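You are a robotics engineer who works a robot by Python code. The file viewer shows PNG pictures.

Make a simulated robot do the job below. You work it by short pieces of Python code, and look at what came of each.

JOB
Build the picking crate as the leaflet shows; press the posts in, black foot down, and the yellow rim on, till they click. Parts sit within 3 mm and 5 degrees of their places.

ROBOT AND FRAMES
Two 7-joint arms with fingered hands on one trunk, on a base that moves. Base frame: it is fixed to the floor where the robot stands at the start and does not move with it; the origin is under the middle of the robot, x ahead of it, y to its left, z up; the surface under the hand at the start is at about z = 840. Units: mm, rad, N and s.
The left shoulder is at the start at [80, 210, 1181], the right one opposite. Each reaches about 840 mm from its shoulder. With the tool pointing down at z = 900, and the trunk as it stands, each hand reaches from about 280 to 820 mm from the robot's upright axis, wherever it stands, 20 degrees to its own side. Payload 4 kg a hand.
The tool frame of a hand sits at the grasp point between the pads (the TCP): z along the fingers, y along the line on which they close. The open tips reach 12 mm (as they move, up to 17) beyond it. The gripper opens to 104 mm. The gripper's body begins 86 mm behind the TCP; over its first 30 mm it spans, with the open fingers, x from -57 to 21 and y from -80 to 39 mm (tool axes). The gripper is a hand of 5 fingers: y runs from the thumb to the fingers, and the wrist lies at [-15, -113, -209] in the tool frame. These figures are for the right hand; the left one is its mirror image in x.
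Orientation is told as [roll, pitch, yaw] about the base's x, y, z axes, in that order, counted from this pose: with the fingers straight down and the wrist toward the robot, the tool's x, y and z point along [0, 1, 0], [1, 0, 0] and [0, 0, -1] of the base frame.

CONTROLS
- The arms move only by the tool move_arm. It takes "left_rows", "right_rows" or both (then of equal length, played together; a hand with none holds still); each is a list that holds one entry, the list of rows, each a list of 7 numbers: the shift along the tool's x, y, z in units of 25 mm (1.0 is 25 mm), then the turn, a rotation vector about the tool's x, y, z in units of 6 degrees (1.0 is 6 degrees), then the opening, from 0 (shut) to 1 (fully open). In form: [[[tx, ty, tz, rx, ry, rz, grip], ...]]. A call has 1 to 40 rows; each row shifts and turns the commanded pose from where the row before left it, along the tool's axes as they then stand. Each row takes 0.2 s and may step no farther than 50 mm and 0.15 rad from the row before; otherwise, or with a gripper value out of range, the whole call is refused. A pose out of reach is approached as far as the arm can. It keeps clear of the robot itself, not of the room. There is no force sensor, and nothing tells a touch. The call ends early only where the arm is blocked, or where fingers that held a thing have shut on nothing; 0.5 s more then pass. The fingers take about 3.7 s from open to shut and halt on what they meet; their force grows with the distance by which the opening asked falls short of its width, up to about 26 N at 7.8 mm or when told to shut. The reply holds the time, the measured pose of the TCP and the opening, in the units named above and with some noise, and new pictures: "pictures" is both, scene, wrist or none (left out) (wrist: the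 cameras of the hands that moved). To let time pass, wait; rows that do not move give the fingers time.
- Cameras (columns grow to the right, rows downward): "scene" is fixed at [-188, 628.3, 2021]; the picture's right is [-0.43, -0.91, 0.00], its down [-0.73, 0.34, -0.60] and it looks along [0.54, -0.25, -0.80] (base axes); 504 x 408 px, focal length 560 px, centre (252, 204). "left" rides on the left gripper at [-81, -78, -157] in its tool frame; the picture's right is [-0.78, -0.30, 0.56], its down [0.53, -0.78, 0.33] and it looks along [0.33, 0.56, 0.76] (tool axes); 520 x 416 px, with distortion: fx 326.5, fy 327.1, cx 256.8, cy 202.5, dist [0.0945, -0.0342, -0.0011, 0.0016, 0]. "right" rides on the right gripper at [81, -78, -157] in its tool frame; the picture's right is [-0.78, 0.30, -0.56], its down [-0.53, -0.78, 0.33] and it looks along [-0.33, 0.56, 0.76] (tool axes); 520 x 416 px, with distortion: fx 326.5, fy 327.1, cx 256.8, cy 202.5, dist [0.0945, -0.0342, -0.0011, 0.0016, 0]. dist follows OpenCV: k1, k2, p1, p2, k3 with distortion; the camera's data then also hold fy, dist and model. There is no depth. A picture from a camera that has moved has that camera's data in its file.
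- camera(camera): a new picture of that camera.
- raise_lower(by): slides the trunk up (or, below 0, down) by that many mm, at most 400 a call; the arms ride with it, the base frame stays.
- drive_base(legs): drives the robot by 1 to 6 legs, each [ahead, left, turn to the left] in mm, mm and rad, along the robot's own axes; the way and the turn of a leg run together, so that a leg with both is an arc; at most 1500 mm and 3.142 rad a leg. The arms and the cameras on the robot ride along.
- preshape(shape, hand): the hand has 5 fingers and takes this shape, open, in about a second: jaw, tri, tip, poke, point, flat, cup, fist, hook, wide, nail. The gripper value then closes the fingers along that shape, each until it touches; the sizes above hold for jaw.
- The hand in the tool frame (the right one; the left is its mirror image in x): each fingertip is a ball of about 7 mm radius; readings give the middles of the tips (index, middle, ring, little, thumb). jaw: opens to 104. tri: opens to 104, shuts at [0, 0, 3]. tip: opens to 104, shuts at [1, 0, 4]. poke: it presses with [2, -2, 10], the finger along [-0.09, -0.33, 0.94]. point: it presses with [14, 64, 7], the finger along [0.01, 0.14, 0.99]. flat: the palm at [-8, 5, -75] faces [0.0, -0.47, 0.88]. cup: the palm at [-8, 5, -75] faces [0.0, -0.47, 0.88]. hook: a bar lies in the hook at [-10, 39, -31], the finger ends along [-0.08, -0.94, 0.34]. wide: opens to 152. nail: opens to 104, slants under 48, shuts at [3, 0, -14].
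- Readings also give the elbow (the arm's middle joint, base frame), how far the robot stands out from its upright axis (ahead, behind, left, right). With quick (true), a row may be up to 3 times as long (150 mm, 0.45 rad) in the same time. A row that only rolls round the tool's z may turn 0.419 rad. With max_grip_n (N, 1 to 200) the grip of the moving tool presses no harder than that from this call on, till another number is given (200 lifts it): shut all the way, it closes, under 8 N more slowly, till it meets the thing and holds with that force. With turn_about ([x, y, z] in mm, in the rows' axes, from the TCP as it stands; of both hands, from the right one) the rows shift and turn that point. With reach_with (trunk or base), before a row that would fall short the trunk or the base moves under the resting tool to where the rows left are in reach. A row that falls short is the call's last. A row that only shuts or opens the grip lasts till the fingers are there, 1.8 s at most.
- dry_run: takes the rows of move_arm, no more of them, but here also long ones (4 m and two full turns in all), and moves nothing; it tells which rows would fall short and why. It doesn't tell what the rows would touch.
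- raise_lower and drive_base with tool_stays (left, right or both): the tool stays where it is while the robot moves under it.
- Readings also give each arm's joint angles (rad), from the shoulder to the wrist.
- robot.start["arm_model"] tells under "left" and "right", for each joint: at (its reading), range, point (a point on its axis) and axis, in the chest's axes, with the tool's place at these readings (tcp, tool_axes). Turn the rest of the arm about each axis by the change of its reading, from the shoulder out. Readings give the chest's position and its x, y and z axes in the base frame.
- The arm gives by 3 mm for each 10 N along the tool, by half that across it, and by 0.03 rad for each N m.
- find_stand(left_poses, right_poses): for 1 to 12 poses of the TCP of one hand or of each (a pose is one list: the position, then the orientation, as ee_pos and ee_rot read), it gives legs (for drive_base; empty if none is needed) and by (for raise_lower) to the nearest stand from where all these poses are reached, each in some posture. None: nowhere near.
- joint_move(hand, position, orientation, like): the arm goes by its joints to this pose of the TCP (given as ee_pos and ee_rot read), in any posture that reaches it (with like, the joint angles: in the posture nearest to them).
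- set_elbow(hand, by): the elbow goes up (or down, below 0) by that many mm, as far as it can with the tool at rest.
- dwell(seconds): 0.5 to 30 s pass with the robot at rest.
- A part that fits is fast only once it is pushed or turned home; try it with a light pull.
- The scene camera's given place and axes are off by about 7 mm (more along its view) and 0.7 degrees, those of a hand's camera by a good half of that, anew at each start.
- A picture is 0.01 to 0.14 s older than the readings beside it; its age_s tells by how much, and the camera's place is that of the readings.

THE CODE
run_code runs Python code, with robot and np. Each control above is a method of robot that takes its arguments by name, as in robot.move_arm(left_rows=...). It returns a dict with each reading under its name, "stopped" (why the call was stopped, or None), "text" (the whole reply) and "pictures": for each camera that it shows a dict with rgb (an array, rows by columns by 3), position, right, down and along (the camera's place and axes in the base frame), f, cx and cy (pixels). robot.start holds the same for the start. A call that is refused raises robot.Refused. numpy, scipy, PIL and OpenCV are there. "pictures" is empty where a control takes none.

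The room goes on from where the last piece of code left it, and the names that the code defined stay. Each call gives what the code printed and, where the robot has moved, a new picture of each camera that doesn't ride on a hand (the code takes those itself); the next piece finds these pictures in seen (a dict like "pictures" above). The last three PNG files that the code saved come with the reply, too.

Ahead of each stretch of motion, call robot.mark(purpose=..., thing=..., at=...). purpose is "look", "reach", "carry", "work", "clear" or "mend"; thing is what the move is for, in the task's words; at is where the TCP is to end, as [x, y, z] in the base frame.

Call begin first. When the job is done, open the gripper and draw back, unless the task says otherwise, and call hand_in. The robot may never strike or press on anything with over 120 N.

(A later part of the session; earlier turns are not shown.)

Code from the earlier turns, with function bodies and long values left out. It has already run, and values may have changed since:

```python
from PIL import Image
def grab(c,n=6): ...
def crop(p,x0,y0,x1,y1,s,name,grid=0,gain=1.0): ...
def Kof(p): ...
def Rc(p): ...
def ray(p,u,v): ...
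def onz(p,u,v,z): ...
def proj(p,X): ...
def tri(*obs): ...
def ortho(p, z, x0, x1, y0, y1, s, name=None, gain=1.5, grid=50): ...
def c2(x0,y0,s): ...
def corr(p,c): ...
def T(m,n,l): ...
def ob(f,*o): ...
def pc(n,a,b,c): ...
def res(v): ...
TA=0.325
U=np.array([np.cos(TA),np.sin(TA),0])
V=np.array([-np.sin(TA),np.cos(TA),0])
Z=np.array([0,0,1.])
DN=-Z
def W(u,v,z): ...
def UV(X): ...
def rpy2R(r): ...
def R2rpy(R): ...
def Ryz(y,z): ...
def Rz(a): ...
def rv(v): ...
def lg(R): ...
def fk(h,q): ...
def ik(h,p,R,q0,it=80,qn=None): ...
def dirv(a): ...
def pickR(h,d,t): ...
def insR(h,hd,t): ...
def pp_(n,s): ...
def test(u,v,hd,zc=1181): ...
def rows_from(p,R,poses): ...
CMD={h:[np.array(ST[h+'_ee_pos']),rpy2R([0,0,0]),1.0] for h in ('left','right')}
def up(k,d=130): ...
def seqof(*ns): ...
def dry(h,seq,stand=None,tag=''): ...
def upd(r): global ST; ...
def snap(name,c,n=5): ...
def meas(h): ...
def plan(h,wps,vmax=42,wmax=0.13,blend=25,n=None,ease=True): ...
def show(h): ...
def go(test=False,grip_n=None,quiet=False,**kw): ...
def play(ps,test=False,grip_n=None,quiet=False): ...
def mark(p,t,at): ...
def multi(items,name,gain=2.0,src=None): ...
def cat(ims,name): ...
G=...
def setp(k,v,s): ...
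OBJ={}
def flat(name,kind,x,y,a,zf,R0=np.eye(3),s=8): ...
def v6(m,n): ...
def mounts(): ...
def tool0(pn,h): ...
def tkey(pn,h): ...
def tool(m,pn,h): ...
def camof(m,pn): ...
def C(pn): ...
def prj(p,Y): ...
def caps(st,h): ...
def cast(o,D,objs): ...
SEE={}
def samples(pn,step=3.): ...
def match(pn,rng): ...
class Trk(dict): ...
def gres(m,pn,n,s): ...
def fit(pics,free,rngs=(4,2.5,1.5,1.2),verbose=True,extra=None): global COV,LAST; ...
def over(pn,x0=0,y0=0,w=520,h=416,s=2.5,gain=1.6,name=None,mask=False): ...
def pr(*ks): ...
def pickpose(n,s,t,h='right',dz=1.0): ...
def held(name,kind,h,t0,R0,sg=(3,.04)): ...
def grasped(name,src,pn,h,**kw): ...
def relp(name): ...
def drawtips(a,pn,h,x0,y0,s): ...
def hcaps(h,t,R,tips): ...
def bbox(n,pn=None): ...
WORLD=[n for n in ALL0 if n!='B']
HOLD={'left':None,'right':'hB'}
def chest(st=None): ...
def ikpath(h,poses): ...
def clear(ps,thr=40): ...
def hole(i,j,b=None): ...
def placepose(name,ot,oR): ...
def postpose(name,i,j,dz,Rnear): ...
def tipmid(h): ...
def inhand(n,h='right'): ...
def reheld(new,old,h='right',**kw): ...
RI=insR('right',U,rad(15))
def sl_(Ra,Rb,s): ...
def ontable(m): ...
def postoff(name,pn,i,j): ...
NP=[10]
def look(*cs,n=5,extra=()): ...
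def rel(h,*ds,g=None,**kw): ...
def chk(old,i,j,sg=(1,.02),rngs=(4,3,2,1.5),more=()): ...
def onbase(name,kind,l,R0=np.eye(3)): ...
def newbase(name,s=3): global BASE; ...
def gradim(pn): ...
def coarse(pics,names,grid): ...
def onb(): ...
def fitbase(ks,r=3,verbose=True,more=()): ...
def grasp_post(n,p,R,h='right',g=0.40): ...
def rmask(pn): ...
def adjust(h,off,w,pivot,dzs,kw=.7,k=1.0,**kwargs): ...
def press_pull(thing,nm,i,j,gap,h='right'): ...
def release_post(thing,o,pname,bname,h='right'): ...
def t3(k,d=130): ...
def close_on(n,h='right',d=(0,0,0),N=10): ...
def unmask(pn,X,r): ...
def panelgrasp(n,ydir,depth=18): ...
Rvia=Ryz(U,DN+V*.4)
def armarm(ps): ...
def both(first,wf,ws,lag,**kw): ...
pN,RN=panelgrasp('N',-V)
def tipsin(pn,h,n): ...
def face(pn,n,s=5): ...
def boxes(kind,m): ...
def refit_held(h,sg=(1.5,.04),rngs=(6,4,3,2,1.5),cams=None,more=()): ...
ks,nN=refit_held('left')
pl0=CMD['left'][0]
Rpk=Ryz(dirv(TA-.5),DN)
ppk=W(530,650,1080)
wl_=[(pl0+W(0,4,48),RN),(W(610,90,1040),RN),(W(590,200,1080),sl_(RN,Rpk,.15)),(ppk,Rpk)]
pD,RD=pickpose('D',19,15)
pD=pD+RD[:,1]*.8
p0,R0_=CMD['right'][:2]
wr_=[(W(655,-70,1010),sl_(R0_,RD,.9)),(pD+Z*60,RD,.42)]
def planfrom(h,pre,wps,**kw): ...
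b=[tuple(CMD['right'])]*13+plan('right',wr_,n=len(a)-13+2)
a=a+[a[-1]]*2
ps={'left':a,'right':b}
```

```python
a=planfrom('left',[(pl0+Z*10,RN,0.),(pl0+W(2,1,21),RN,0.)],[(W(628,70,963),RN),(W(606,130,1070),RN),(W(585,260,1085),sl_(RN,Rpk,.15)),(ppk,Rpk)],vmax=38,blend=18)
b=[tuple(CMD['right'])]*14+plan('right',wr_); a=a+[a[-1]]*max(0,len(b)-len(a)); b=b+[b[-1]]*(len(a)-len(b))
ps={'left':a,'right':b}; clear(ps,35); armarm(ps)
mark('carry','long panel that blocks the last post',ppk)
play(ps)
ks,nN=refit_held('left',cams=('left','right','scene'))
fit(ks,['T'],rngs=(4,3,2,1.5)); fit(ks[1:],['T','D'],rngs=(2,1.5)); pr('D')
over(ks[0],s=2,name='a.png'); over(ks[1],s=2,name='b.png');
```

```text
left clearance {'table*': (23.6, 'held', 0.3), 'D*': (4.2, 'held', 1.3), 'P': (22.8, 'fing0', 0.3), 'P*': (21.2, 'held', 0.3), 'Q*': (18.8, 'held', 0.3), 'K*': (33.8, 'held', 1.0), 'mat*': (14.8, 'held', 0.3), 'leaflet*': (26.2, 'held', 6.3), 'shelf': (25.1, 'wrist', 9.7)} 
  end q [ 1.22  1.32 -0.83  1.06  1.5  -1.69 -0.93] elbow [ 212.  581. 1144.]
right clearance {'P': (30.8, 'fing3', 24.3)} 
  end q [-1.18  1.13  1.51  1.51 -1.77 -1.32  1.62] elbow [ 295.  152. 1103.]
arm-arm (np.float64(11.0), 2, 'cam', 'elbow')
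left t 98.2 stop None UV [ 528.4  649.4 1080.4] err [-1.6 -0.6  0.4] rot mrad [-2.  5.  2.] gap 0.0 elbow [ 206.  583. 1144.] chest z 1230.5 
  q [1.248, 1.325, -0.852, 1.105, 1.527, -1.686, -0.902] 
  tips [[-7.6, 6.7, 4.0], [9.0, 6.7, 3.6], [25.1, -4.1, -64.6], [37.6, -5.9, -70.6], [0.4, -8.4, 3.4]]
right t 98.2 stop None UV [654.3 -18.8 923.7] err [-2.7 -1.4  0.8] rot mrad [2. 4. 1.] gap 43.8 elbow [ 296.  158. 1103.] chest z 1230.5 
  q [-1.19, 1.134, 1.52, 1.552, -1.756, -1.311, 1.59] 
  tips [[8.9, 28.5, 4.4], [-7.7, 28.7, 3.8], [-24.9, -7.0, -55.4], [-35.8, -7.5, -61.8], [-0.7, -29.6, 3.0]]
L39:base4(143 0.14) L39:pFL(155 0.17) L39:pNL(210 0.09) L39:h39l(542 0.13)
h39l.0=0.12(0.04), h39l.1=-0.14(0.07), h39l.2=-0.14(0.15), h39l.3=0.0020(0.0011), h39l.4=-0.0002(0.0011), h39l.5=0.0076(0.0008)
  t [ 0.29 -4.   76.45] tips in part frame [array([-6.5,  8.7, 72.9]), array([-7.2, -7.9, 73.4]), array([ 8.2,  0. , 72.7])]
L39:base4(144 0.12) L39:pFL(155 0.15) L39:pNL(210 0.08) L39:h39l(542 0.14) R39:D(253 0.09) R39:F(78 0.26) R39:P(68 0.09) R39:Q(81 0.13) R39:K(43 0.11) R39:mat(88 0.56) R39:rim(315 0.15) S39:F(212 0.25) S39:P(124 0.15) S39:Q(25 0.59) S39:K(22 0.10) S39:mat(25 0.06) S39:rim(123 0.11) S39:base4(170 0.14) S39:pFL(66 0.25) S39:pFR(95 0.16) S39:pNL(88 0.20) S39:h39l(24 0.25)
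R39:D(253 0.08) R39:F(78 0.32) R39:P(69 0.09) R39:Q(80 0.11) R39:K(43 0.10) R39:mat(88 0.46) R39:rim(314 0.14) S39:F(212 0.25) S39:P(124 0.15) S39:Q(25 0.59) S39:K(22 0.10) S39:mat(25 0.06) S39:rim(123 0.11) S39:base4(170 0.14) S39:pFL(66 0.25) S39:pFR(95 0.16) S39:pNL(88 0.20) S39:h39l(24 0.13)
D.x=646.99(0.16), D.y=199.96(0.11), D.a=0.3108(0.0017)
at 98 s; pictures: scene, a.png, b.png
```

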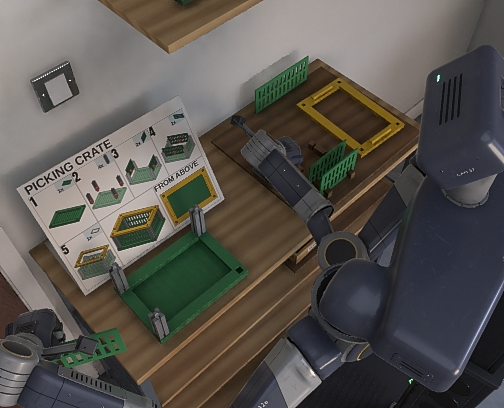

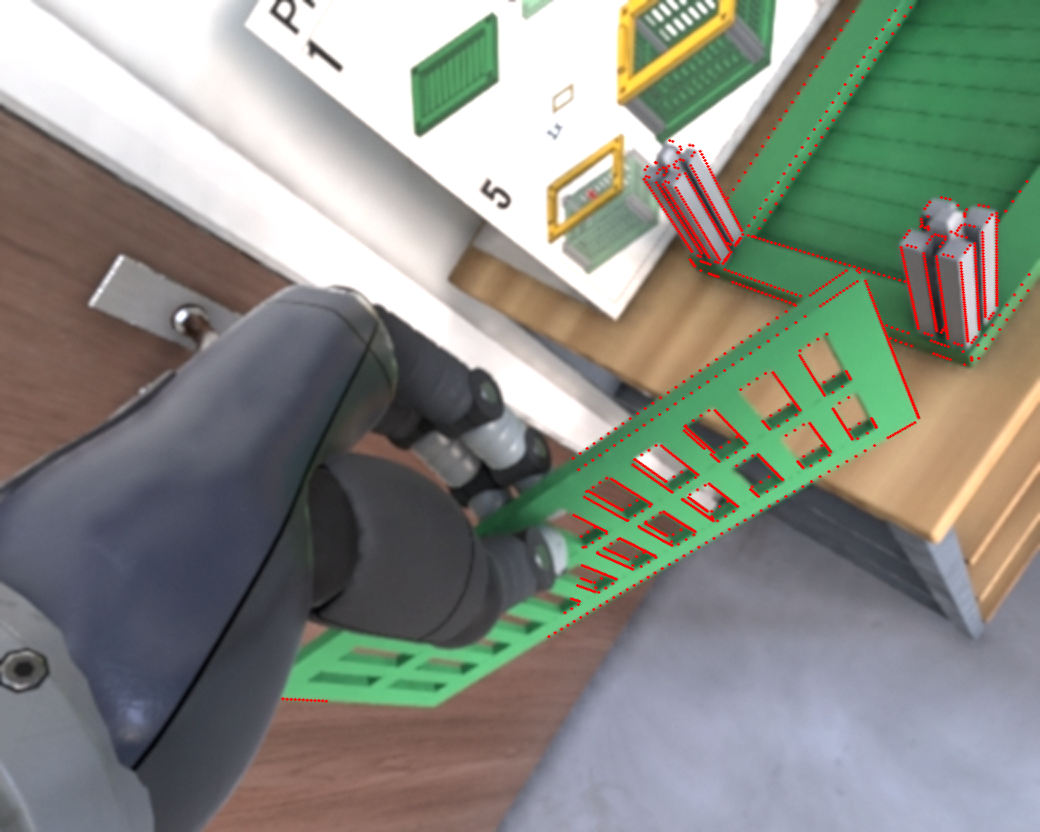

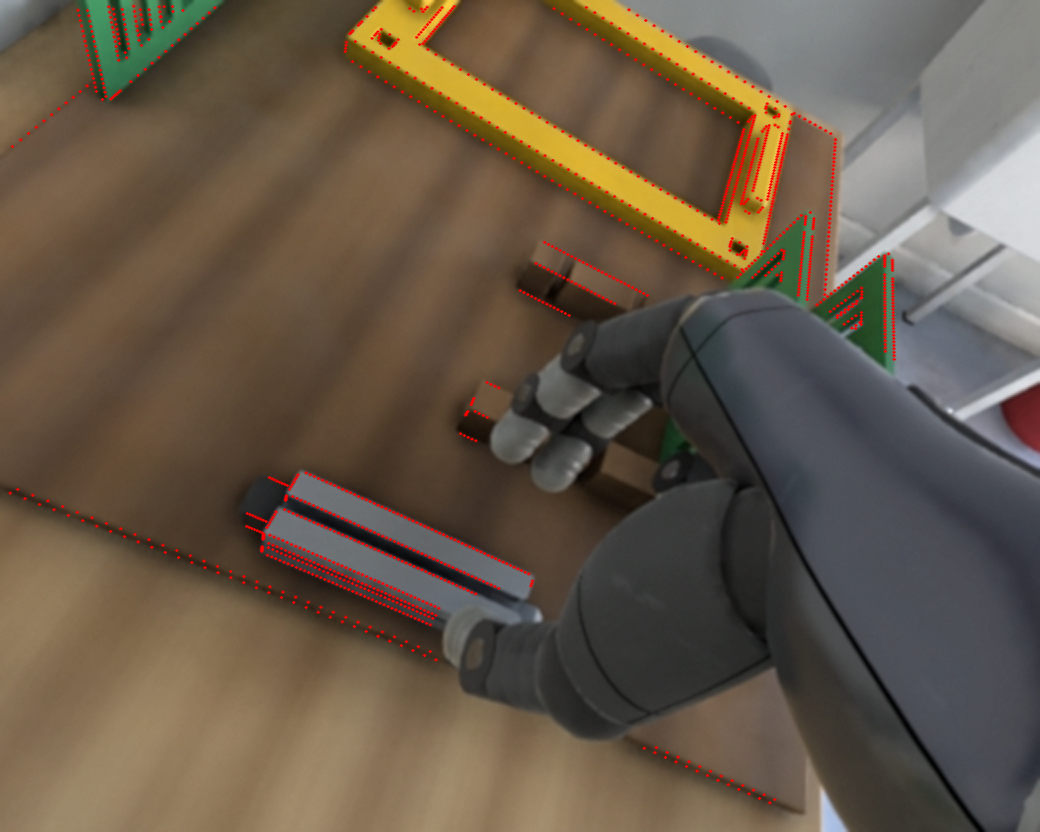

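```python
pD,RD=pickpose('D',19,15); pD[2]=G['zm']+14.0; pD=pD+RD[:,1]*.8+W(1.5,1,0)
mark('reach','fourth post',pD)
clear({'right':plan('right',[(pD,RD)])},30)
def grasp_post(n,p,R,h='right',g=0.40):
    go(**{h:[(p,R,g)]},vmax=26,quiet=True)
    play({h:[(p,R,0.0)]},grip_n=10)
    WORLD.remove(n); pn,=look(h,extra=['~'+n]); fit([pn],['T'],rngs=(3,2),verbose=False)
    nm='h%d'%NP[0]; grasped(nm,n,pn,h); SEE[pn]=WORLD+[nm]; G[nm+'.1']=tipmid(h)-relp(nm)[0][1]; HOLD[h]=nm
    fit([pn],[nm],rngs=(5,4,3,2,1.5)); inhand(nm,h); return pn,nm
pn,nm=grasp_post('D',pD,RD)
over(pn,90,150,240,200,3,name='a.png')
pH,RH=postpose(nm,-1,-1,19,RI); print(UV(pH))
for tag,wp in (('a',[(pD+W(0,12,75),RD),(W(610,110,1010),Rvia),(pH+Z*70,RH),(pH,RH)]),('b',[(pD+W(0,12,75),RD),(W(610,100,990),Ryz(U+V*.1+Z*.3,DN+V*.5+U*.4)),(pH+Z*50,RH),(pH,RH)])):
    ps=go(right=wp+[(pH-Z*23,RH)],test=True); clear(ps,60)
```

```text
right clearance {'P': (16.6, 'palm', 1.7), 'D': (9.3, 'fing0', 2.0), 'K': (22.0, 'fing1', 2.0), 'mat': (1.3, 'fing1', 2.0), 'table': (10.1, 'fing1', 2.0)} 
  end q [-1.17  1.03  1.58  1.41 -1.71 -1.25  1.73] elbow [ 294.  139. 1078.]
right t 101.3 stop None UV [656.1 -17.5 863.4] err [-2.5 -0.9  0.7] rot mrad [2. 4. 2.] gap 17.2 elbow [ 294.  144. 1078.] chest z 1231.7 
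  q [-1.185, 1.037, 1.602, 1.45, -1.698, -1.236, 1.705] 
  tips [[8.6, 15.9, 4.8], [-8.7, 17.0, 2.9], [-24.8, -6.8, -60.9], [-36.5, -7.4, -66.9], [-0.3, -16.7, 3.4]]
R40:P(409 0.16) R40:Q(134 0.19) R40:K(91 0.10) R40:mat(58 0.23) R40:rim(232 0.19) R40:h40(237 0.05)
h40.0=-0.27(0.10), h40.1=0.76(0.31), h40.2=-0.11(0.71), h40.3=-0.0028(0.0072), h40.4=-0.0037(0.0121), h40.5=-0.0392(0.0055)
  t [18.88 -0.87  7.18] tips in part frame [array([ -0.6, -16.4,  11.1]), array([ -3.2, -16.8,  28.4]), array([-1. , 16.5, 18.9])]
[517.17 230.19 942.15]
35 rows: every row is in reach
right clearance {'table': (17.3, 'fing1', 0.3), 'table*': (0.5, 'held', 35.0), 'P': (17.8, 'palm', 0.3), 'P*': (58.8, 'held', 0.3), 'Q': (47.3, 'palm', 0.3), 'K': (31.1, 'fing1', 0.3), 'K*': (54.7, 'held', 0.3), 'mat': (8.6, 'fing1', 0.3), 'mat*': (6.4, 'held', 0.3), 'base4*': (0.0, 'held', 34.0), 'base4': (45.6, 'fing0', 35.0)} 
  end q [-1.88 -0.15  0.64  1.78 -1.14 -0.84 -0.11] elbow [ 278. -175.  937.]
33 rows: every row is in reach
right clearance {'table': (17.5, 'fing1', 0.3), 'table*': (0.5, 'held', 33.0), 'P': (17.8, 'palm', 0.3), 'P*': (58.8, 'held', 0.3), 'Q': (47.3, 'palm', 0.3), 'K': (31.2, 'fing1', 0.3), 'K*': (54.7, 'held', 0.3), 'mat': (8.8, 'fing1', 0.3), 'mat*': (6.5, 'held', 0.3), 'base4*': (0.0, 'held', 32.0), 'base4': (45.6, 'fing0', 33.0)} 
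  end q [-1.88  1.16  2.35  1.78  1.41 -0.68 -3.01] elbow [ 114.  124. 1126.]
at 101 s; pictures: scene, a.png
```

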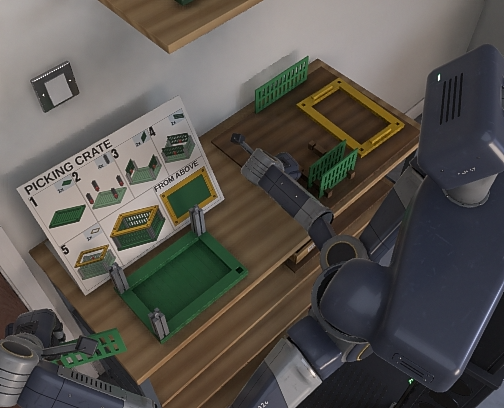

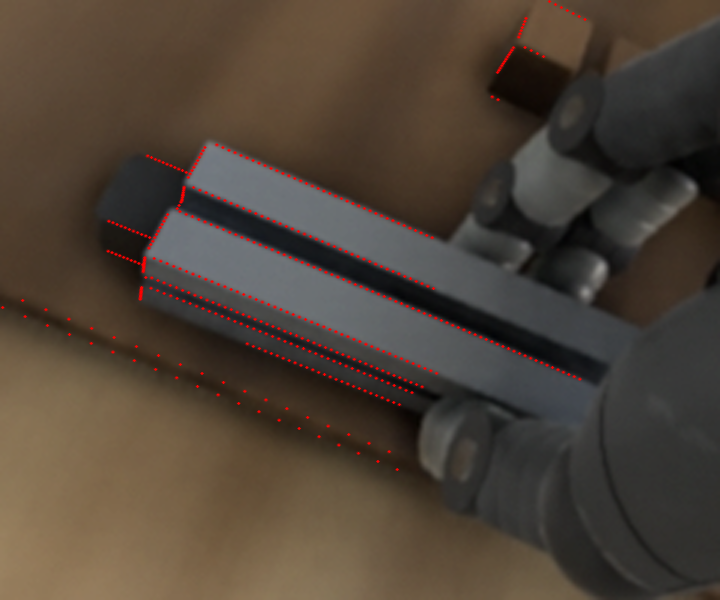

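```python
pQ,RQ=panelgrasp('Q',U)
wa=[(pD+W(0,12,75),RD),(W(615,110,1005),Rvia),(pH+Z*60,RH),(pH,RH)]
dry('right',wa+[(pH-Z*23,RH),(pH+Z*70,RH),(pQ+Z*110,RQ),(pQ,RQ)],tag='a')
ps=go(right=wa,test=True)
for q,sh,el,wr in ikpath('right',ps['right'])[::3]: print(q,UV(el).round(),UV(wr).round())
```

```text
a right right hand would fall short: row 7, 8 (row 7: the arm would meet the robot's body; short by 153.0 mm and 0.803 rad; another posture of the arm reaches
34 rows: every row is in reach
[-1.18  1.07  1.57  1.44 -1.73 -1.27  1.71] [ 294.  145. 1088.] [ 591.  101. 1081.]
[-1.28  1.17  1.5   1.61 -1.73 -1.25  1.45] [ 269.  159. 1113.] [ 564.  106. 1144.]
[-1.42  1.18  1.55  1.81 -1.52 -1.07  1.  ] [ 231.  160. 1118.] [ 520.   89. 1160.]
[-1.47  1.21  1.57  1.96 -1.19 -1.01  0.46] [ 216.  161. 1127.] [ 496.   62. 1174.]
[-1.43  1.2   1.54  2.04 -0.85 -1.16 -0.06] [ 228.  162. 1124.] [ 492.   34. 1186.]
[-1.44  1.14  1.49  2.06 -0.68 -1.27 -0.36] [ 224.  154. 1107.] [ 486.   33. 1191.]
[-1.68  0.97  1.47  2.09 -0.69 -1.11 -0.43] [ 168.  113. 1061.] [ 442.   69. 1177.]
[-1.88  0.78  1.47  2.09 -0.75 -0.96 -0.46] [ 143.   59. 1017.] [ 409.   90. 1154.]
[-1.88 -0.3   1.19  2.25 -0.78 -1.6   0.27] [ 236. -114.  932.] [ 426.   11. 1129.]
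[-1.88  0.09  0.85  2.03 -0.87 -1.04 -0.28] [ 240. -111.  932.] [ 337.  120. 1098.]
[-1.88 -0.01  0.73  1.99 -0.93 -0.94 -0.45] [ 257. -139.  932.] [ 319.  120. 1070.]
[-1.88 -0.13  0.66  1.84 -1.08 -0.86 -0.21] [ 275. -170.  936.] [ 316.  120. 1007.]
at 101 s; pictures: scene
```

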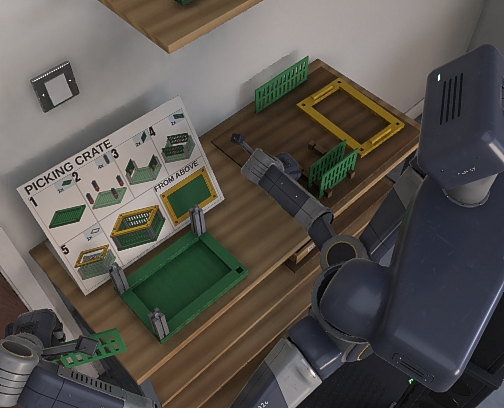

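```python
wc=[(pD+W(0,12,75),RD),(W(650,80,1000),Rvia),(W(620,160,1010),sl_(Rvia,RH,.85)),(pH+Z*50,RH),(pH,RH)]
for tag,w in(('a',wa),('c',wc)):
    for t2,v in(('none',[]),('v1',[(W(600,120,1050),sl_(RH,RQ,.15))]),('v2',[(W(620,-50,1050),sl_(RH,RQ,.5))]),('v3',[(W(580,100,1060),sl_(RH,RQ,.6))])):
        dry('right',w+[(pH-Z*23,RH),(pH+Z*70,RH)]+v+[(pQ+Z*110,RQ),(pQ,RQ)],tag=tag+t2)
ps=go(right=wc,test=True); clear(ps,50)
for q,sh,el,wr in ikpath('right',ps['right'])[::3]: print(q,UV(el).round(),UV(wr).round())
```

```text
anone right right hand would fall short: row 7, 8 (row 7: the arm would meet the robot's body; short by 153.0 mm and 0.803 rad; another posture of the arm reaches
av1 right right hand would fall short: row 8, 9 (row 8: the arm would meet the robot's body; short by 117.0 mm and 0.716 rad; another posture of the arm reaches
av2 right every row is in reach
av3 right every row is in reach
cnone right right hand would fall short: row 8, 9 (row 8: the arm would meet the robot's body; short by 153.0 mm and 0.803 rad; another posture of the arm reaches
cv1 right right hand would fall short: row 9, 10 (row 9: the arm would meet the robot's body; short by 117.0 mm and 0.716 rad; another posture of the arm reache
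cv2 right every row is in reach
cv3 right every row is in reach
34 rows: every row is in reach
right clearance {'table': (17.4, 'fing1', 0.3), 'table*': (15.2, 'held', 0.3), 'P': (17.8, 'palm', 0.3), 'Q': (47.3, 'palm', 0.3), 'K': (31.2, 'fing1', 0.3), 'mat': (8.7, 'fing1', 0.3), 'mat*': (6.5, 'held', 0.3), 'pFR*': (45.8, 'held', 20.3), 'base4*': (6.0, 'held', 34.0)} 
  end q [-1.88 -0.13  0.66  1.84 -1.08 -0.86 -0.21] elbow [ 275. -170.  936.]
[-1.18  1.07  1.57  1.44 -1.73 -1.27  1.71] [ 294.  145. 1088.] [ 591.  101. 1081.]
[-1.26  1.17  1.5   1.6  -1.73 -1.24  1.43] [ 274.  159. 1113.] [ 568.  103. 1144.]
[-1.36  1.19  1.55  1.8  -1.49 -1.05  0.95] [ 246.  161. 1120.] [ 532.   77. 1158.]
[-1.36  1.21  1.57  1.93 -1.12 -1.01  0.35] [ 245.  164. 1127.] [ 516.   43. 1171.]
[-1.27  1.2   1.54  1.98 -0.77 -1.2  -0.18] [ 272.  163. 1123.] [ 522.    7. 1182.]
[-1.25  1.14  1.48  1.99 -0.61 -1.32 -0.49] [ 277.  155. 1106.] [ 524.    3. 1187.]
[-1.43  0.97  1.44  2.03 -0.54 -1.17 -0.63] [ 229.  128. 1060.] [ 491.   34. 1174.]
[-1.61  0.77  1.42  2.05 -0.48 -1.02 -0.75] [ 195.   80. 1014.] [ 460.   56. 1154.]
[-1.78  0.54  1.43  2.06 -0.43 -0.88 -0.86] [183.  16. 973.] [ 435.   68. 1128.]
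[-1.88  0.22  1.39  2.05 -0.43 -0.79 -0.85] [212. -69. 939.] [ 432.   56. 1102.]
[-1.88 -0.06  0.84  2.01 -0.83 -0.87 -0.49] [ 262. -151.  933.] [ 348.  104. 1067.]
[-1.88 -0.13  0.66  1.84 -1.08 -0.86 -0.21] [ 275. -170.  936.] [ 316.  120. 1007.]
at 101 s; pictures: scene
```

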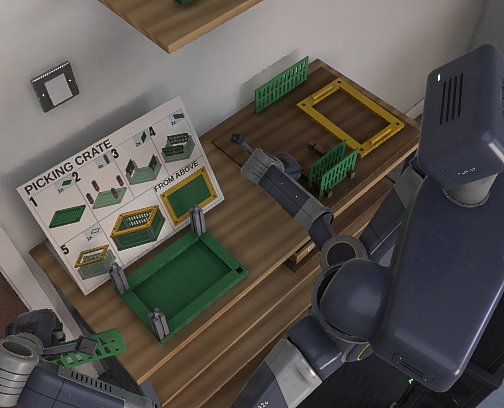

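```python
wc[-1]=(pH+Z*3,RH)
mark('carry','fourth post',pH-Z*19)
go(right=wc)
def chk(old,i,j,sg=(1,.02),rngs=(4,3,2,1.5),more=()):
    pn,=look('right'); nm='h%d'%NP[0]; reheld(nm,old,sg=sg); SEE[pn]=WORLD+[nm]; fit([pn],['T',nm,*more],rngs=rngs); o=postoff(nm,pn,i,j); inhand(nm); return pn,nm,o
pn,nm,o=chk(nm,-1,-1,sg=(1,.03),rngs=(5,4,3,2,1.5))
over(pn,0,0,360,330,3,name='a.png');
```

```text
right t 108.7 stop None UV [516.2 229.3 945.7] err [-0.9 -0.9  0.6] rot mrad [ 8.  3. -1.] gap 17.8 elbow [ 267. -170.  935.] chest z 1230.8 
  q [-1.567, -0.126, 0.367, 1.873, -1.096, -0.84, -0.236] 
  tips [[10.1, 16.4, 3.9], [-8.7, 17.0, 2.9], [-24.6, -3.1, -66.5], [-37.1, -5.0, -70.0], [1.1, -17.2, 2.8]]
R41:base4(417 0.28) R41:pFL(153 0.11) R41:pFR(188 0.19) R41:pNL(178 0.08) R41:h41(272 0.06)
shoulder off [-2.57  0.28 21.35] foot tip off [-2.69  0.53  9.35] rot [21.17  9.34  3.35]
h41.0=0.42(0.09), h41.1=-0.44(0.21), h41.2=-0.30(0.53), h41.3=-0.0090(0.0038), h41.4=0.0074(0.0090), h41.5=0.0115(0.0040)
  t [19.36 -1.02  6.74] tips in part frame [array([  0.1, -17.2,  10. ]), array([ -3.7, -17.3,  28.5]), array([-0.4, 16.6, 18.3])]
at 109 s; pictures: scene, a.png
```

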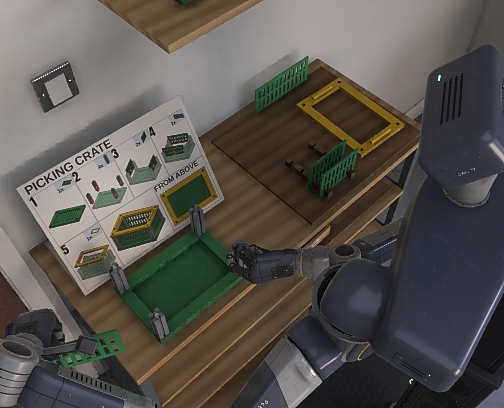

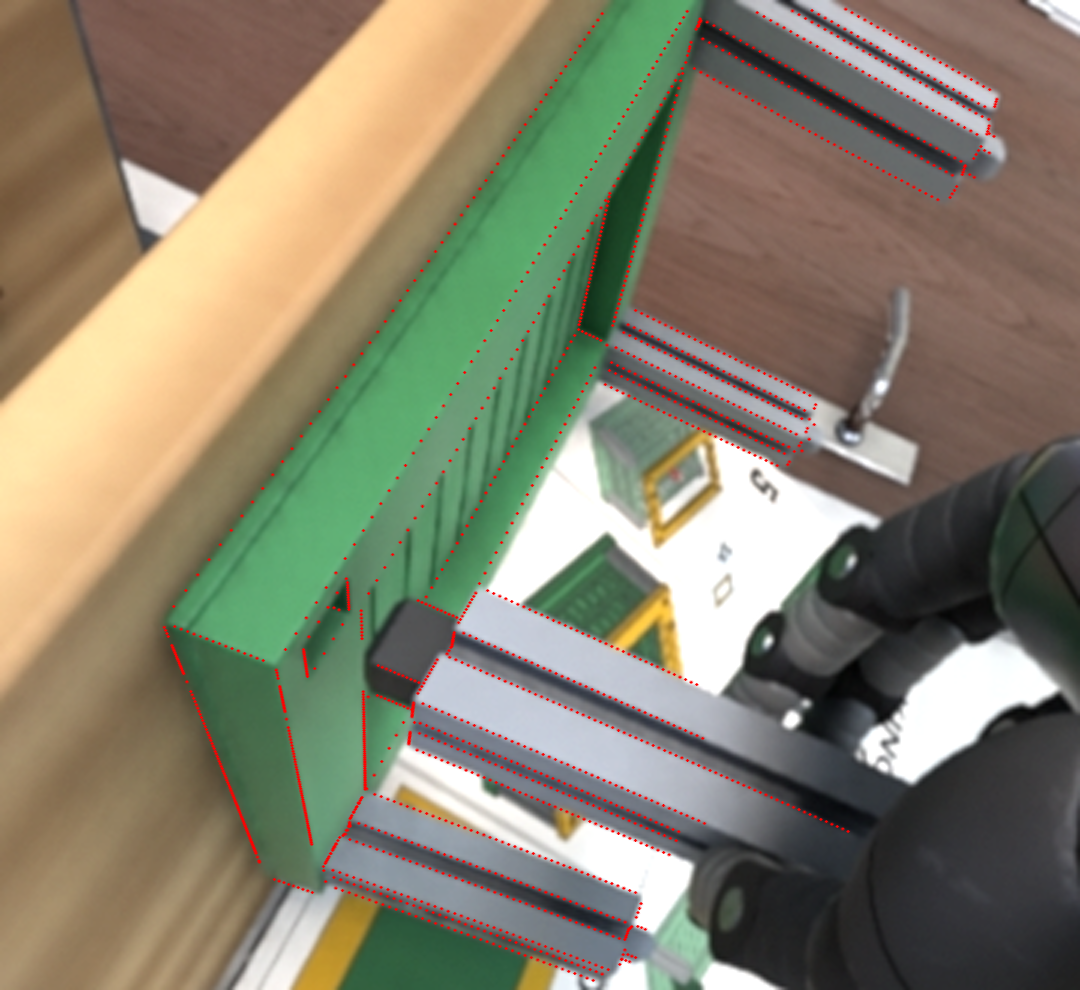

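```python
adjust('right',o[0],o[1],hole(-1,-1)[0]+o[0],[-3,-3],kw=.8)
pn,nm,o=chk(nm,-1,-1)
assert np.linalg.norm(o[0][:2])<2
adjust('right',o[0],o[1],hole(-1,-1)[0]+o[0],[-1.5,-3.5,-3.3],kw=.5,k=.8)
pn,nm,o=chk(nm,-1,-1)
over(pn,55,160,160,130,6,name='a.png');
```

```text
right t 109.4 stop None UV [517.6 230.7 939.6] err [-1.7 -0.3  0.5] rot mrad [1. 2. 1.] gap 17.8 elbow [ 264. -167.  938.] chest z 1230.8 
  q [-1.566, -0.117, 0.368, 1.852, -1.101, -0.836, -0.25] 
  tips [[10.1, 16.4, 3.9], [-8.7, 17.0, 2.9], [-24.6, -3.1, -66.5], [-37.1, -5.0, -70.0], [1.1, -17.2, 2.8]]
R42:base4(357 0.28) R42:pFL(152 0.12) R42:pFR(176 0.15) R42:pNL(182 0.06) R42:h42(272 0.06)
shoulder off [-0.41 -0.11 15.71] foot tip off [-0.51 -0.19  3.71] rot [-6.47  8.27  4.04]
h42.0=0.01(0.08), h42.1=0.09(0.22), h42.2=0.24(0.55), h42.3=0.0002(0.0038), h42.4=0.0082(0.0098), h42.5=-0.0032(0.0043)
  t [19.43 -1.    6.82] tips in part frame [array([  0.2, -17.2,  10.2]), array([ -3.4, -17.2,  28.7]), array([-0.2, 16.7, 18.4])]
right t 110.4 stop None UV [518.3 230.  930. ] err [-1.  -0.9 -0.8] rot mrad [-0. -0.  4.] gap 17.8 elbow [ 265. -168.  932.] chest z 1230.8 
  q [-1.564, -0.127, 0.363, 1.822, -1.14, -0.82, -0.194] 
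  tips [[10.1, 16.4, 3.9], [-8.7, 17.0, 2.9], [-24.6, -3.1, -66.5], [-37.1, -5.0, -70.0], [1.1, -17.2, 2.8]]
R43:base4(251 0.38) R43:pFL(155 0.11) R43:pFR(177 0.18) R43:pNL(194 0.08) R43:h43(267 0.06)
shoulder off [0.12 0.3  6.62] foot tip off [ 0.07  0.27 -5.38] rot [-2.44  4.26  5.09]
h43.0=-0.03(0.09), h43.1=-0.01(0.22), h43.2=-0.00(0.54), h43.3=0.0005(0.0039), h43.4=-0.0000(0.0097), h43.5=-0.0002(0.0042)
  t [19.4  -1.01  6.82] tips in part frame [array([  0.2, -17.2,  10.2]), array([ -3.4, -17.2,  28.6]), array([-0.2, 16.7, 18.3])]
at 110 s; pictures: scene, a.png
```

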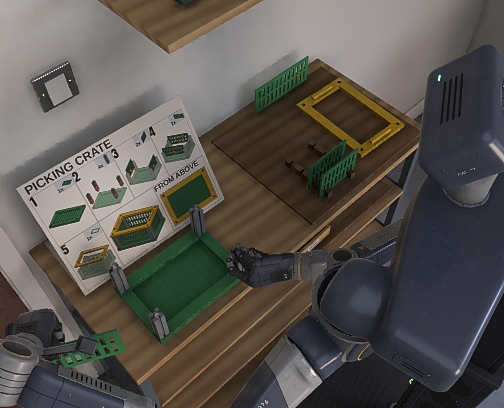

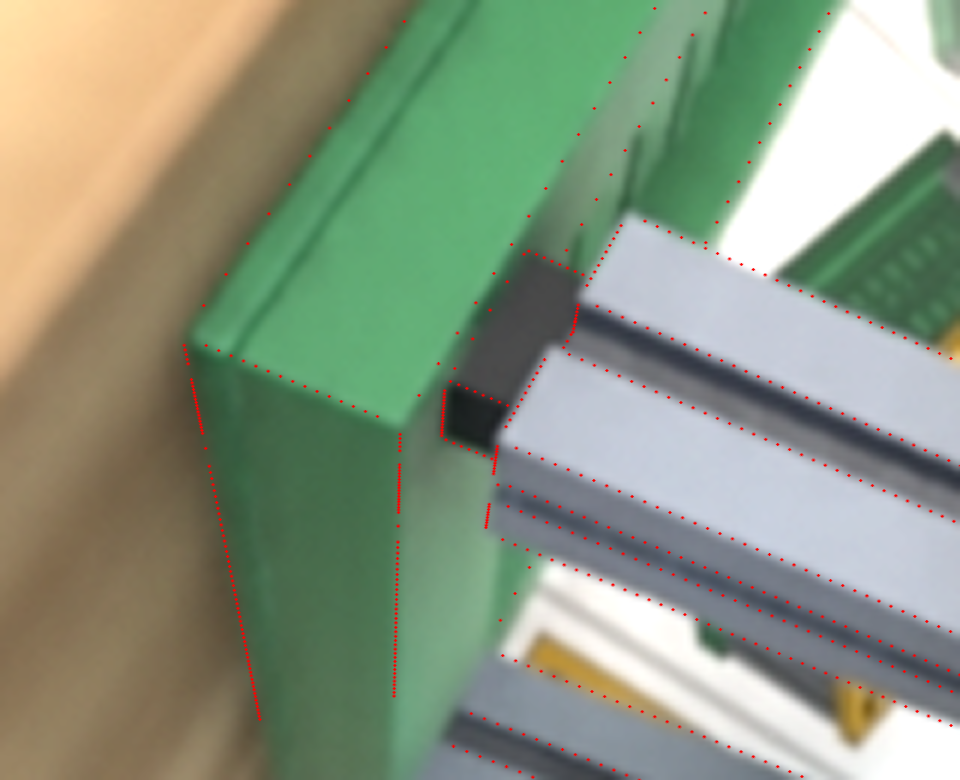

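```python
nm,o=press_pull('fourth post',nm,-1,-1,o[0][2]+.5)
```

```text
right t 111.5 stop None UV [515.5 229.9 922. ] err [-3.8 -1.   2.3] rot mrad [ 4. -5.  6.] gap 16.6 elbow [ 263. -172.  936.] chest z 1231.5 
  q [-1.562, -0.133, 0.358, 1.796, -1.176, -0.81, -0.145] 
  tips [[9.7, 14.4, 4.4], [-8.7, 17.0, 2.9], [-24.6, -3.1, -66.5], [-37.1, -5.0, -70.0], [-1.8, -16.7, 2.5]]
R44:base4(189 0.42) R44:pFL(155 0.13) R44:pFR(176 0.18) R44:pNL(195 0.06) R44:h44(223 0.06)
shoulder off [ 0.16 -0.17 -0.69] foot tip off [  0.14  -0.23 -12.69] rot [-4.65  2.14 19.36]
h44.0=-0.07(1.95), h44.1=-0.16(0.35), h44.2=0.25(0.97), h44.3=-0.0121(0.0047), h44.4=0.0022(0.0184), h44.5=-0.0100(0.0072)
  t [19.34 -1.28  7.04] tips in part frame [array([ -0.3, -15.4,  10.5]), array([ -3.4, -17.3,  28.8]), array([-0.1, 16.1, 21.1])]
right t 112.4 stop None UV [518.4 230.5 929.1] err [-0.9 -0.4  1.6] rot mrad [3. 3. 3.] gap 16.5 elbow [ 263. -172.  936.] chest z 1231.9 
  q [-1.559, -0.133, 0.356, 1.817, -1.148, -0.819, -0.18] 
  tips [[9.2, 16.3, 4.8], [-8.7, 17.0, 2.9], [-24.6, -3.1, -66.5], [-37.1, -5.0, -70.0], [0.1, -17.4, 2.9]]
shoulder off [0.58 0.15 4.16] foot tip off [ 0.49  0.05 -7.84] rot [-8.18  7.72 21.95]
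at 112 s; pictures: scene, a.png
```

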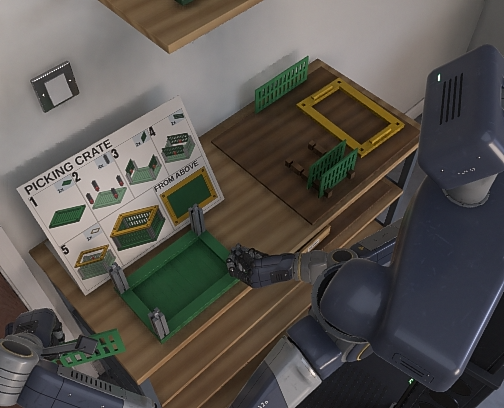

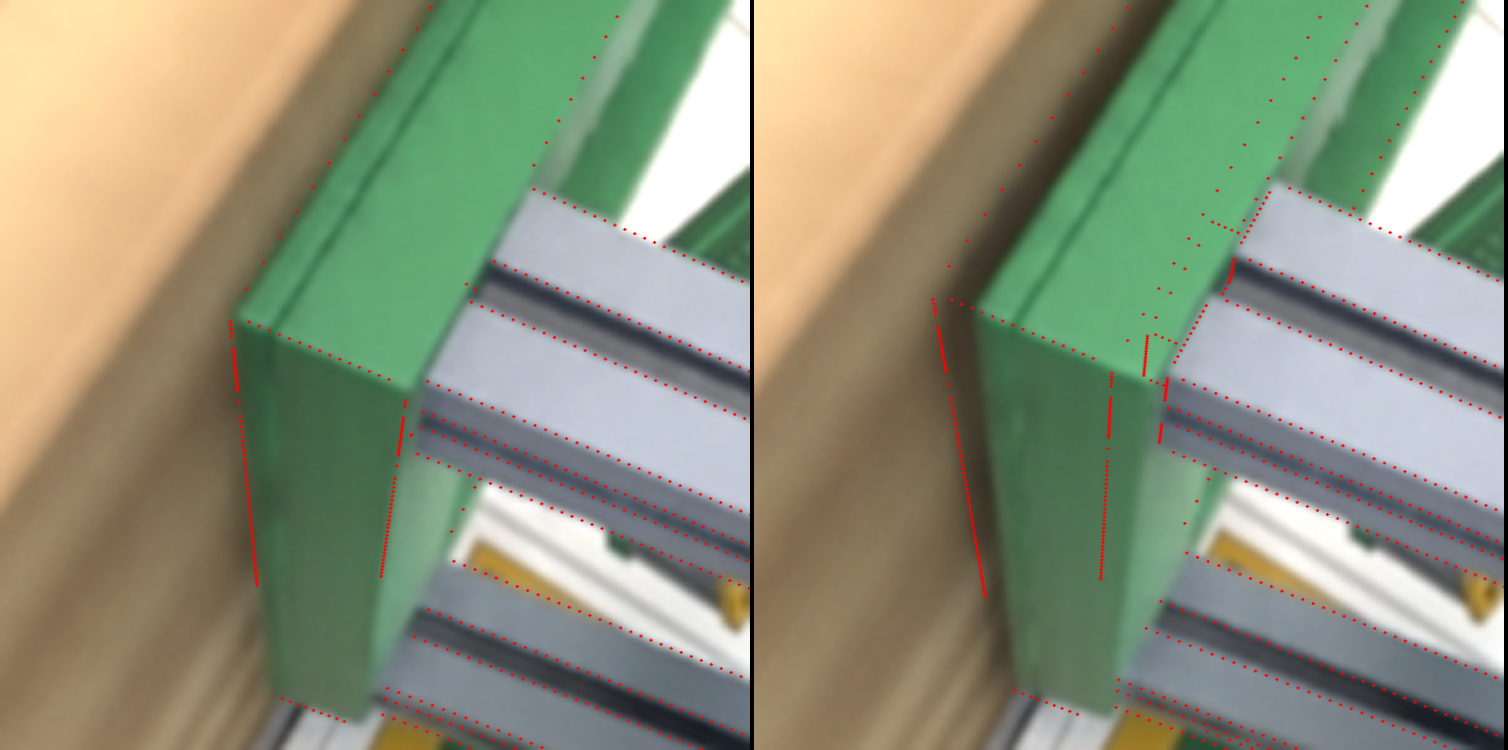

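```python
ks=release_post('fourth post',o,'pNR','base5')
def toolpt(pn,h,u,v,x):
    o_,d_=ray(C(pn),u/2.5-.3,v/2.5-.3); t,R=tool(G,pn,h); o_=R.T@(o_-t); d_=R.T@d_; return (o_+d_*(x-o_[0])/d_[0]).round(1)
print('gap27 DIP',toolpt('L35','left',655,514,-15),'PIP',toolpt('L35','left',596,450,-16),'IP',toolpt('L35','left',703,765,-8))
print('shut DIP',toolpt('L37','left',676,565,-15),'PIP',toolpt('L37','left',612,490,-16),'IP',toolpt('L37','left',678,697,-8))
print('gap42 DIP',toolpt('R23','right',655,503,15.5),'PIP',toolpt('R23','right',718,438,16.5),'IP',toolpt('R23','right',596,820,8.5))
for n in 'PQ':
    t,R=OBJ[n][1](G); print(n,UV(t))
```

```text
right t 114.7 stop None UV [518.  230.5 923.4] err [-1.3 -0.5  0.7] rot mrad [1. 2. 4.] gap 42.5 elbow [ 263. -172.  936.] chest z 1231.3 
  q [-1.557, -0.133, 0.356, 1.801, -1.164, -0.81, -0.159] 
  tips [[7.9, 29.0, 4.1], [-8.9, 28.6, 3.4], [-25.0, -5.7, -55.3], [-35.9, -7.6, -62.9], [0.8, -30.7, 3.5]]
(np.float64(7993.996453144398), (np.float64(0.0), np.float64(1.0), np.float64(0.006)))
R46:base5(138 0.29) R46:pFL(151 0.14) R46:pFR(127 0.16) R46:pNL(194 0.06) R46:pNR(321 0.16) R46:h39l(26 0.50) L46:base5(140 0.15) L46:pFL(152 0.15) L46:pNL(199 0.09) L46:h39l(188 0.57) S46:F(208 0.30) S46:P(148 0.15) S46:Q(28 0.22) S46:K(57 0.12) S46:mat(54 0.05) S46:rim(119 0.10) S46:base5(146 0.11) S46:pFL(67 0.30) S46:pFR(93 0.21) S46:pNL(81 0.16) S46:pNR(35 0.24) S46:h39l(16 0.66)
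base5.x=454.77(0.16), base5.y=516.78(0.11), base5.a=0.3170(0.0006)
gap27 DIP [-15.   31.   -6.7] PIP [-16.   40.3 -28.5] IP [ -8.  -31.7 -14. ]
shut DIP [-15.   15.7  -6. ] PIP [-16.   28.4 -27.6] IP [ -8.  -16.9 -14.5]
gap42 DIP [15.5 34.7 -9.2] PIP [ 16.5  43.6 -31. ] IP [  8.5 -39.3 -18.3]
P [ 578.51 -135.78  848.72]
Q [ 538.53 -135.84  848.72]
at 115 s; pictures: scene
```

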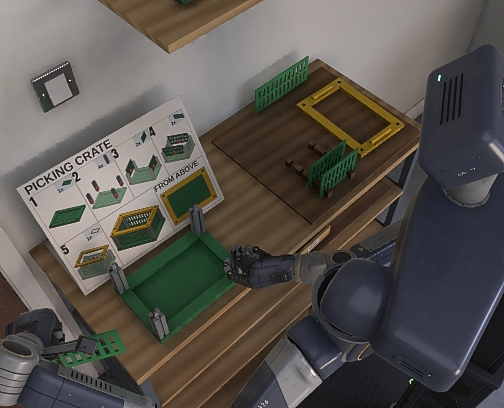

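```python
ks,nN=refit_held('left'); over(ks[0],s=2,name='a.png')
pP,RP=panelgrasp('P',U); p0,R0_=CMD['right'][:2]
for tag,v in(('v3',(W(580,100,1060),sl_(R0_,RP,.6),.3)),('v2',(W(615,-30,1050),sl_(R0_,RP,.55),.3))):
    wp=[(p0+W(-6,0,80),R0_),v,(pP+Z*95,RP,.16),(pP+Z*40,RP,.16)]
    ps=go(right=wp+[(pP,RP)],test=True); clear(ps,50)
```

```text
L47:base5(150 0.13) L47:pFL(155 0.16) L47:pNL(206 0.10) L47:h47l(546 0.14)
h47l.0=0.41(0.04), h47l.1=-0.42(0.07), h47l.2=-0.06(0.16), h47l.3=-0.0120(0.0011), h47l.4=0.0144(0.0011), h47l.5=0.0225(0.0008)
  t [ 1.88 -3.49 76.42] tips in part frame [array([-6.6,  8.9, 72.9]), array([-7.4, -7.5, 73.1]), array([ 7.6, -0.1, 73. ])]
21 rows: every row is in reach
right clearance {'pNR': (10.0, 'fing1', 1.0), 'Q': (-3.4, 'thumb', 21.0), 'P': (20.0, 'thumb', 21.0)} 
  end q [-1.08  0.38  1.61  2.22 -0.1  -1.6  -0.5 ] elbow [275.  -5. 953.]
21 rows: every row is in reach
right clearance {'pNR': (9.8, 'fing0', 1.7), 'Q': (-3.4, 'thumb', 21.0), 'P': (20.0, 'thumb', 21.0)} 
  end q [-1.08  0.27  1.56  2.22 -0.05 -1.61 -0.39] elbow [265. -35. 942.]
at 115 s; pictures: scene, a.png
```

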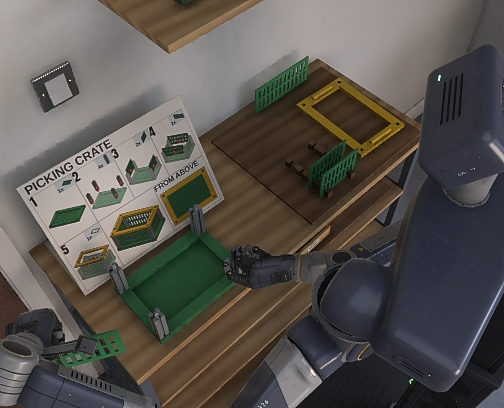

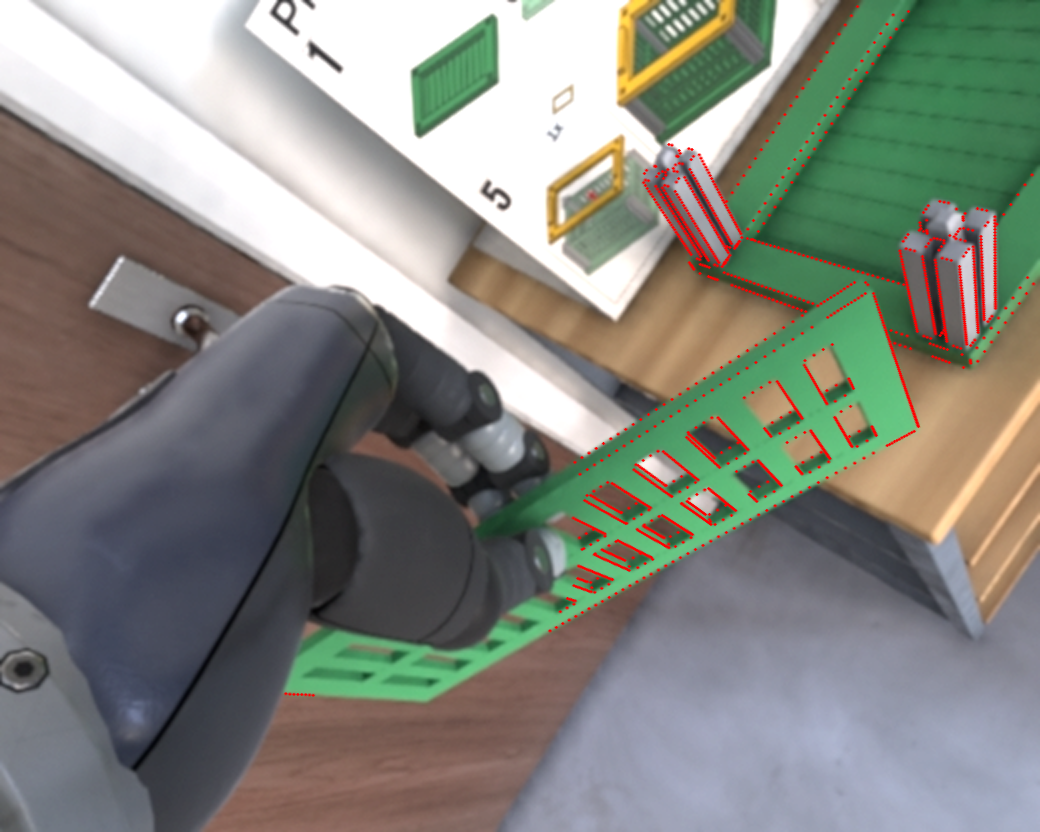

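```python
wp=[(p0+W(-6,0,80),R0_,.42),(W(580,100,1060),sl_(R0_,RP,.6),.33),(pP+Z*95,RP,.16),(pP+Z*38,RP,.16)]
mark('reach','first short panel',pP)
go(right=wp)
pn,=look('right'); fit([pn],['T'],rngs=(4,3,2,1.5)); d=tipsin(pn,'right','P'); print(UV(d))
Image.fromarray(drawtips(over(pn,s=2),pn,'right',0,0,2)).save('a.png')
```

```text
right t 119.3 stop None UV [ 578.2 -137.3  963.2] err [-1.  -1.5  0.8] rot mrad [ 1.  2. -4.] gap 15.0 elbow [325.  15. 965.] chest z 1229.3 
  q [-0.798, 0.508, 1.368, 2.283, -0.201, -1.777, -0.609] 
  tips [[9.0, 14.4, 3.9], [-8.7, 14.6, 2.9], [-25.4, -7.1, -55.7], [-35.9, -7.6, -62.9], [0.0, -12.9, 0.8]]
R48:F(304 0.18) R48:P(459 0.13) R48:Q(577 0.15) R48:K(117 0.23) R48:mat(74 0.20) R48:rim(100 0.40)
tips in P [[13.8, 7.5, 109.4], [13.9, -10.2, 110.4], [-13.6, -1.4, 112.5]] mid [  0.14  -1.39 111.21]
[  0.14  -1.39 111.21]
at 119 s; pictures: scene, a.png
```

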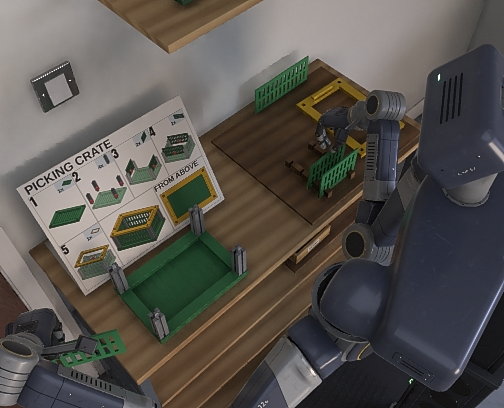

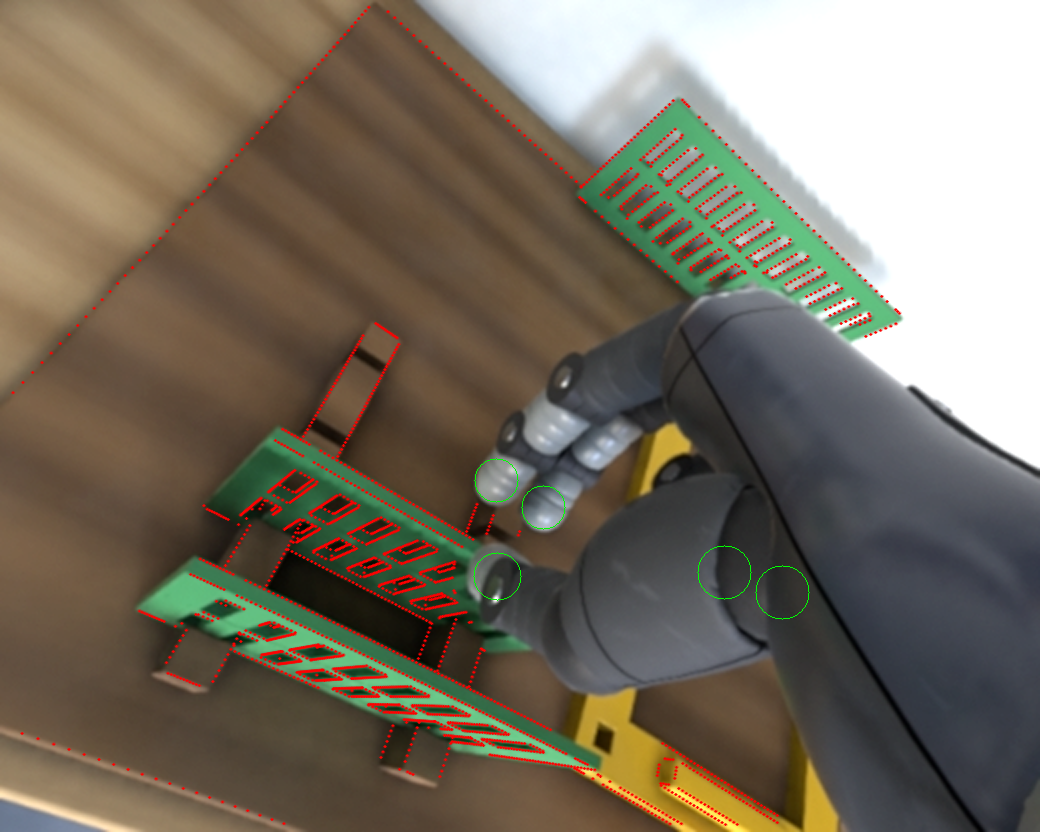

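```python
def grasp_panel(n,h,d,dz,N=10):
    p,R,g=CMD[h]; p1=p-np.array([d[0],d[1],0])*.8
    play({h:[(p1-Z*dz*.3,R,g),(p1-Z*dz*.75,R,g),(p1-Z*dz,R,g),(p1-Z*dz,R,0.),(p1-Z*dz,R,0.),(p1-Z*dz,R,0.)]},grip_n=N)
    WORLD.remove(n); pn,=look(h,extra=['~'+n]); fit([pn],['T'],rngs=(3,2),verbose=False)
    nm='h%d'%NP[0]; grasped(nm,n,pn,h); HOLD[h]=nm; SEE[pn]=WORLD+[nm]
    fit([pn],[nm],rngs=(5,4,3,2,1.5)); inhand(nm,h); return pn,nm
pn,nm=grasp_panel('P','right',d,38.5)
over(pn,s=2.5,name='a.png');
```

```text
right t 122.1 stop None UV [ 579.  -136.9  922.1] err [-0.1 -2.3 -1.8] rot mrad [ 1.  2. -4.] gap 0.0 elbow [277.   1. 953.] chest z 1229.2 
  q [-1.077, 0.384, 1.644, 2.234, -0.087, -1.611, -0.529] 
  tips [[9.5, 6.2, 4.4], [-9.3, 6.2, 3.6], [-24.6, -7.3, -63.0], [-36.5, -7.9, -67.7], [0.1, -7.5, 2.4]]
R49:F(440 0.20) R49:Q(724 0.16) R49:K(118 0.37) R49:mat(59 0.16) R49:rim(66 0.44) R49:h49(382 0.17)
h49.0=-0.72(0.14), h49.1=-1.26(0.21), h49.2=1.09(0.57), h49.3=-0.0260(0.0028), h49.4=0.0053(0.0025), h49.5=-0.0081(0.0038)
  t [ 0.01  1.76 75.28] tips in part frame [array([ 6.5,  9.7, 70.7]), array([ 6.3, -9.1, 71.6]), array([-7.2,  0.5, 73.1])]
at 122 s; pictures: scene, a.png
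```

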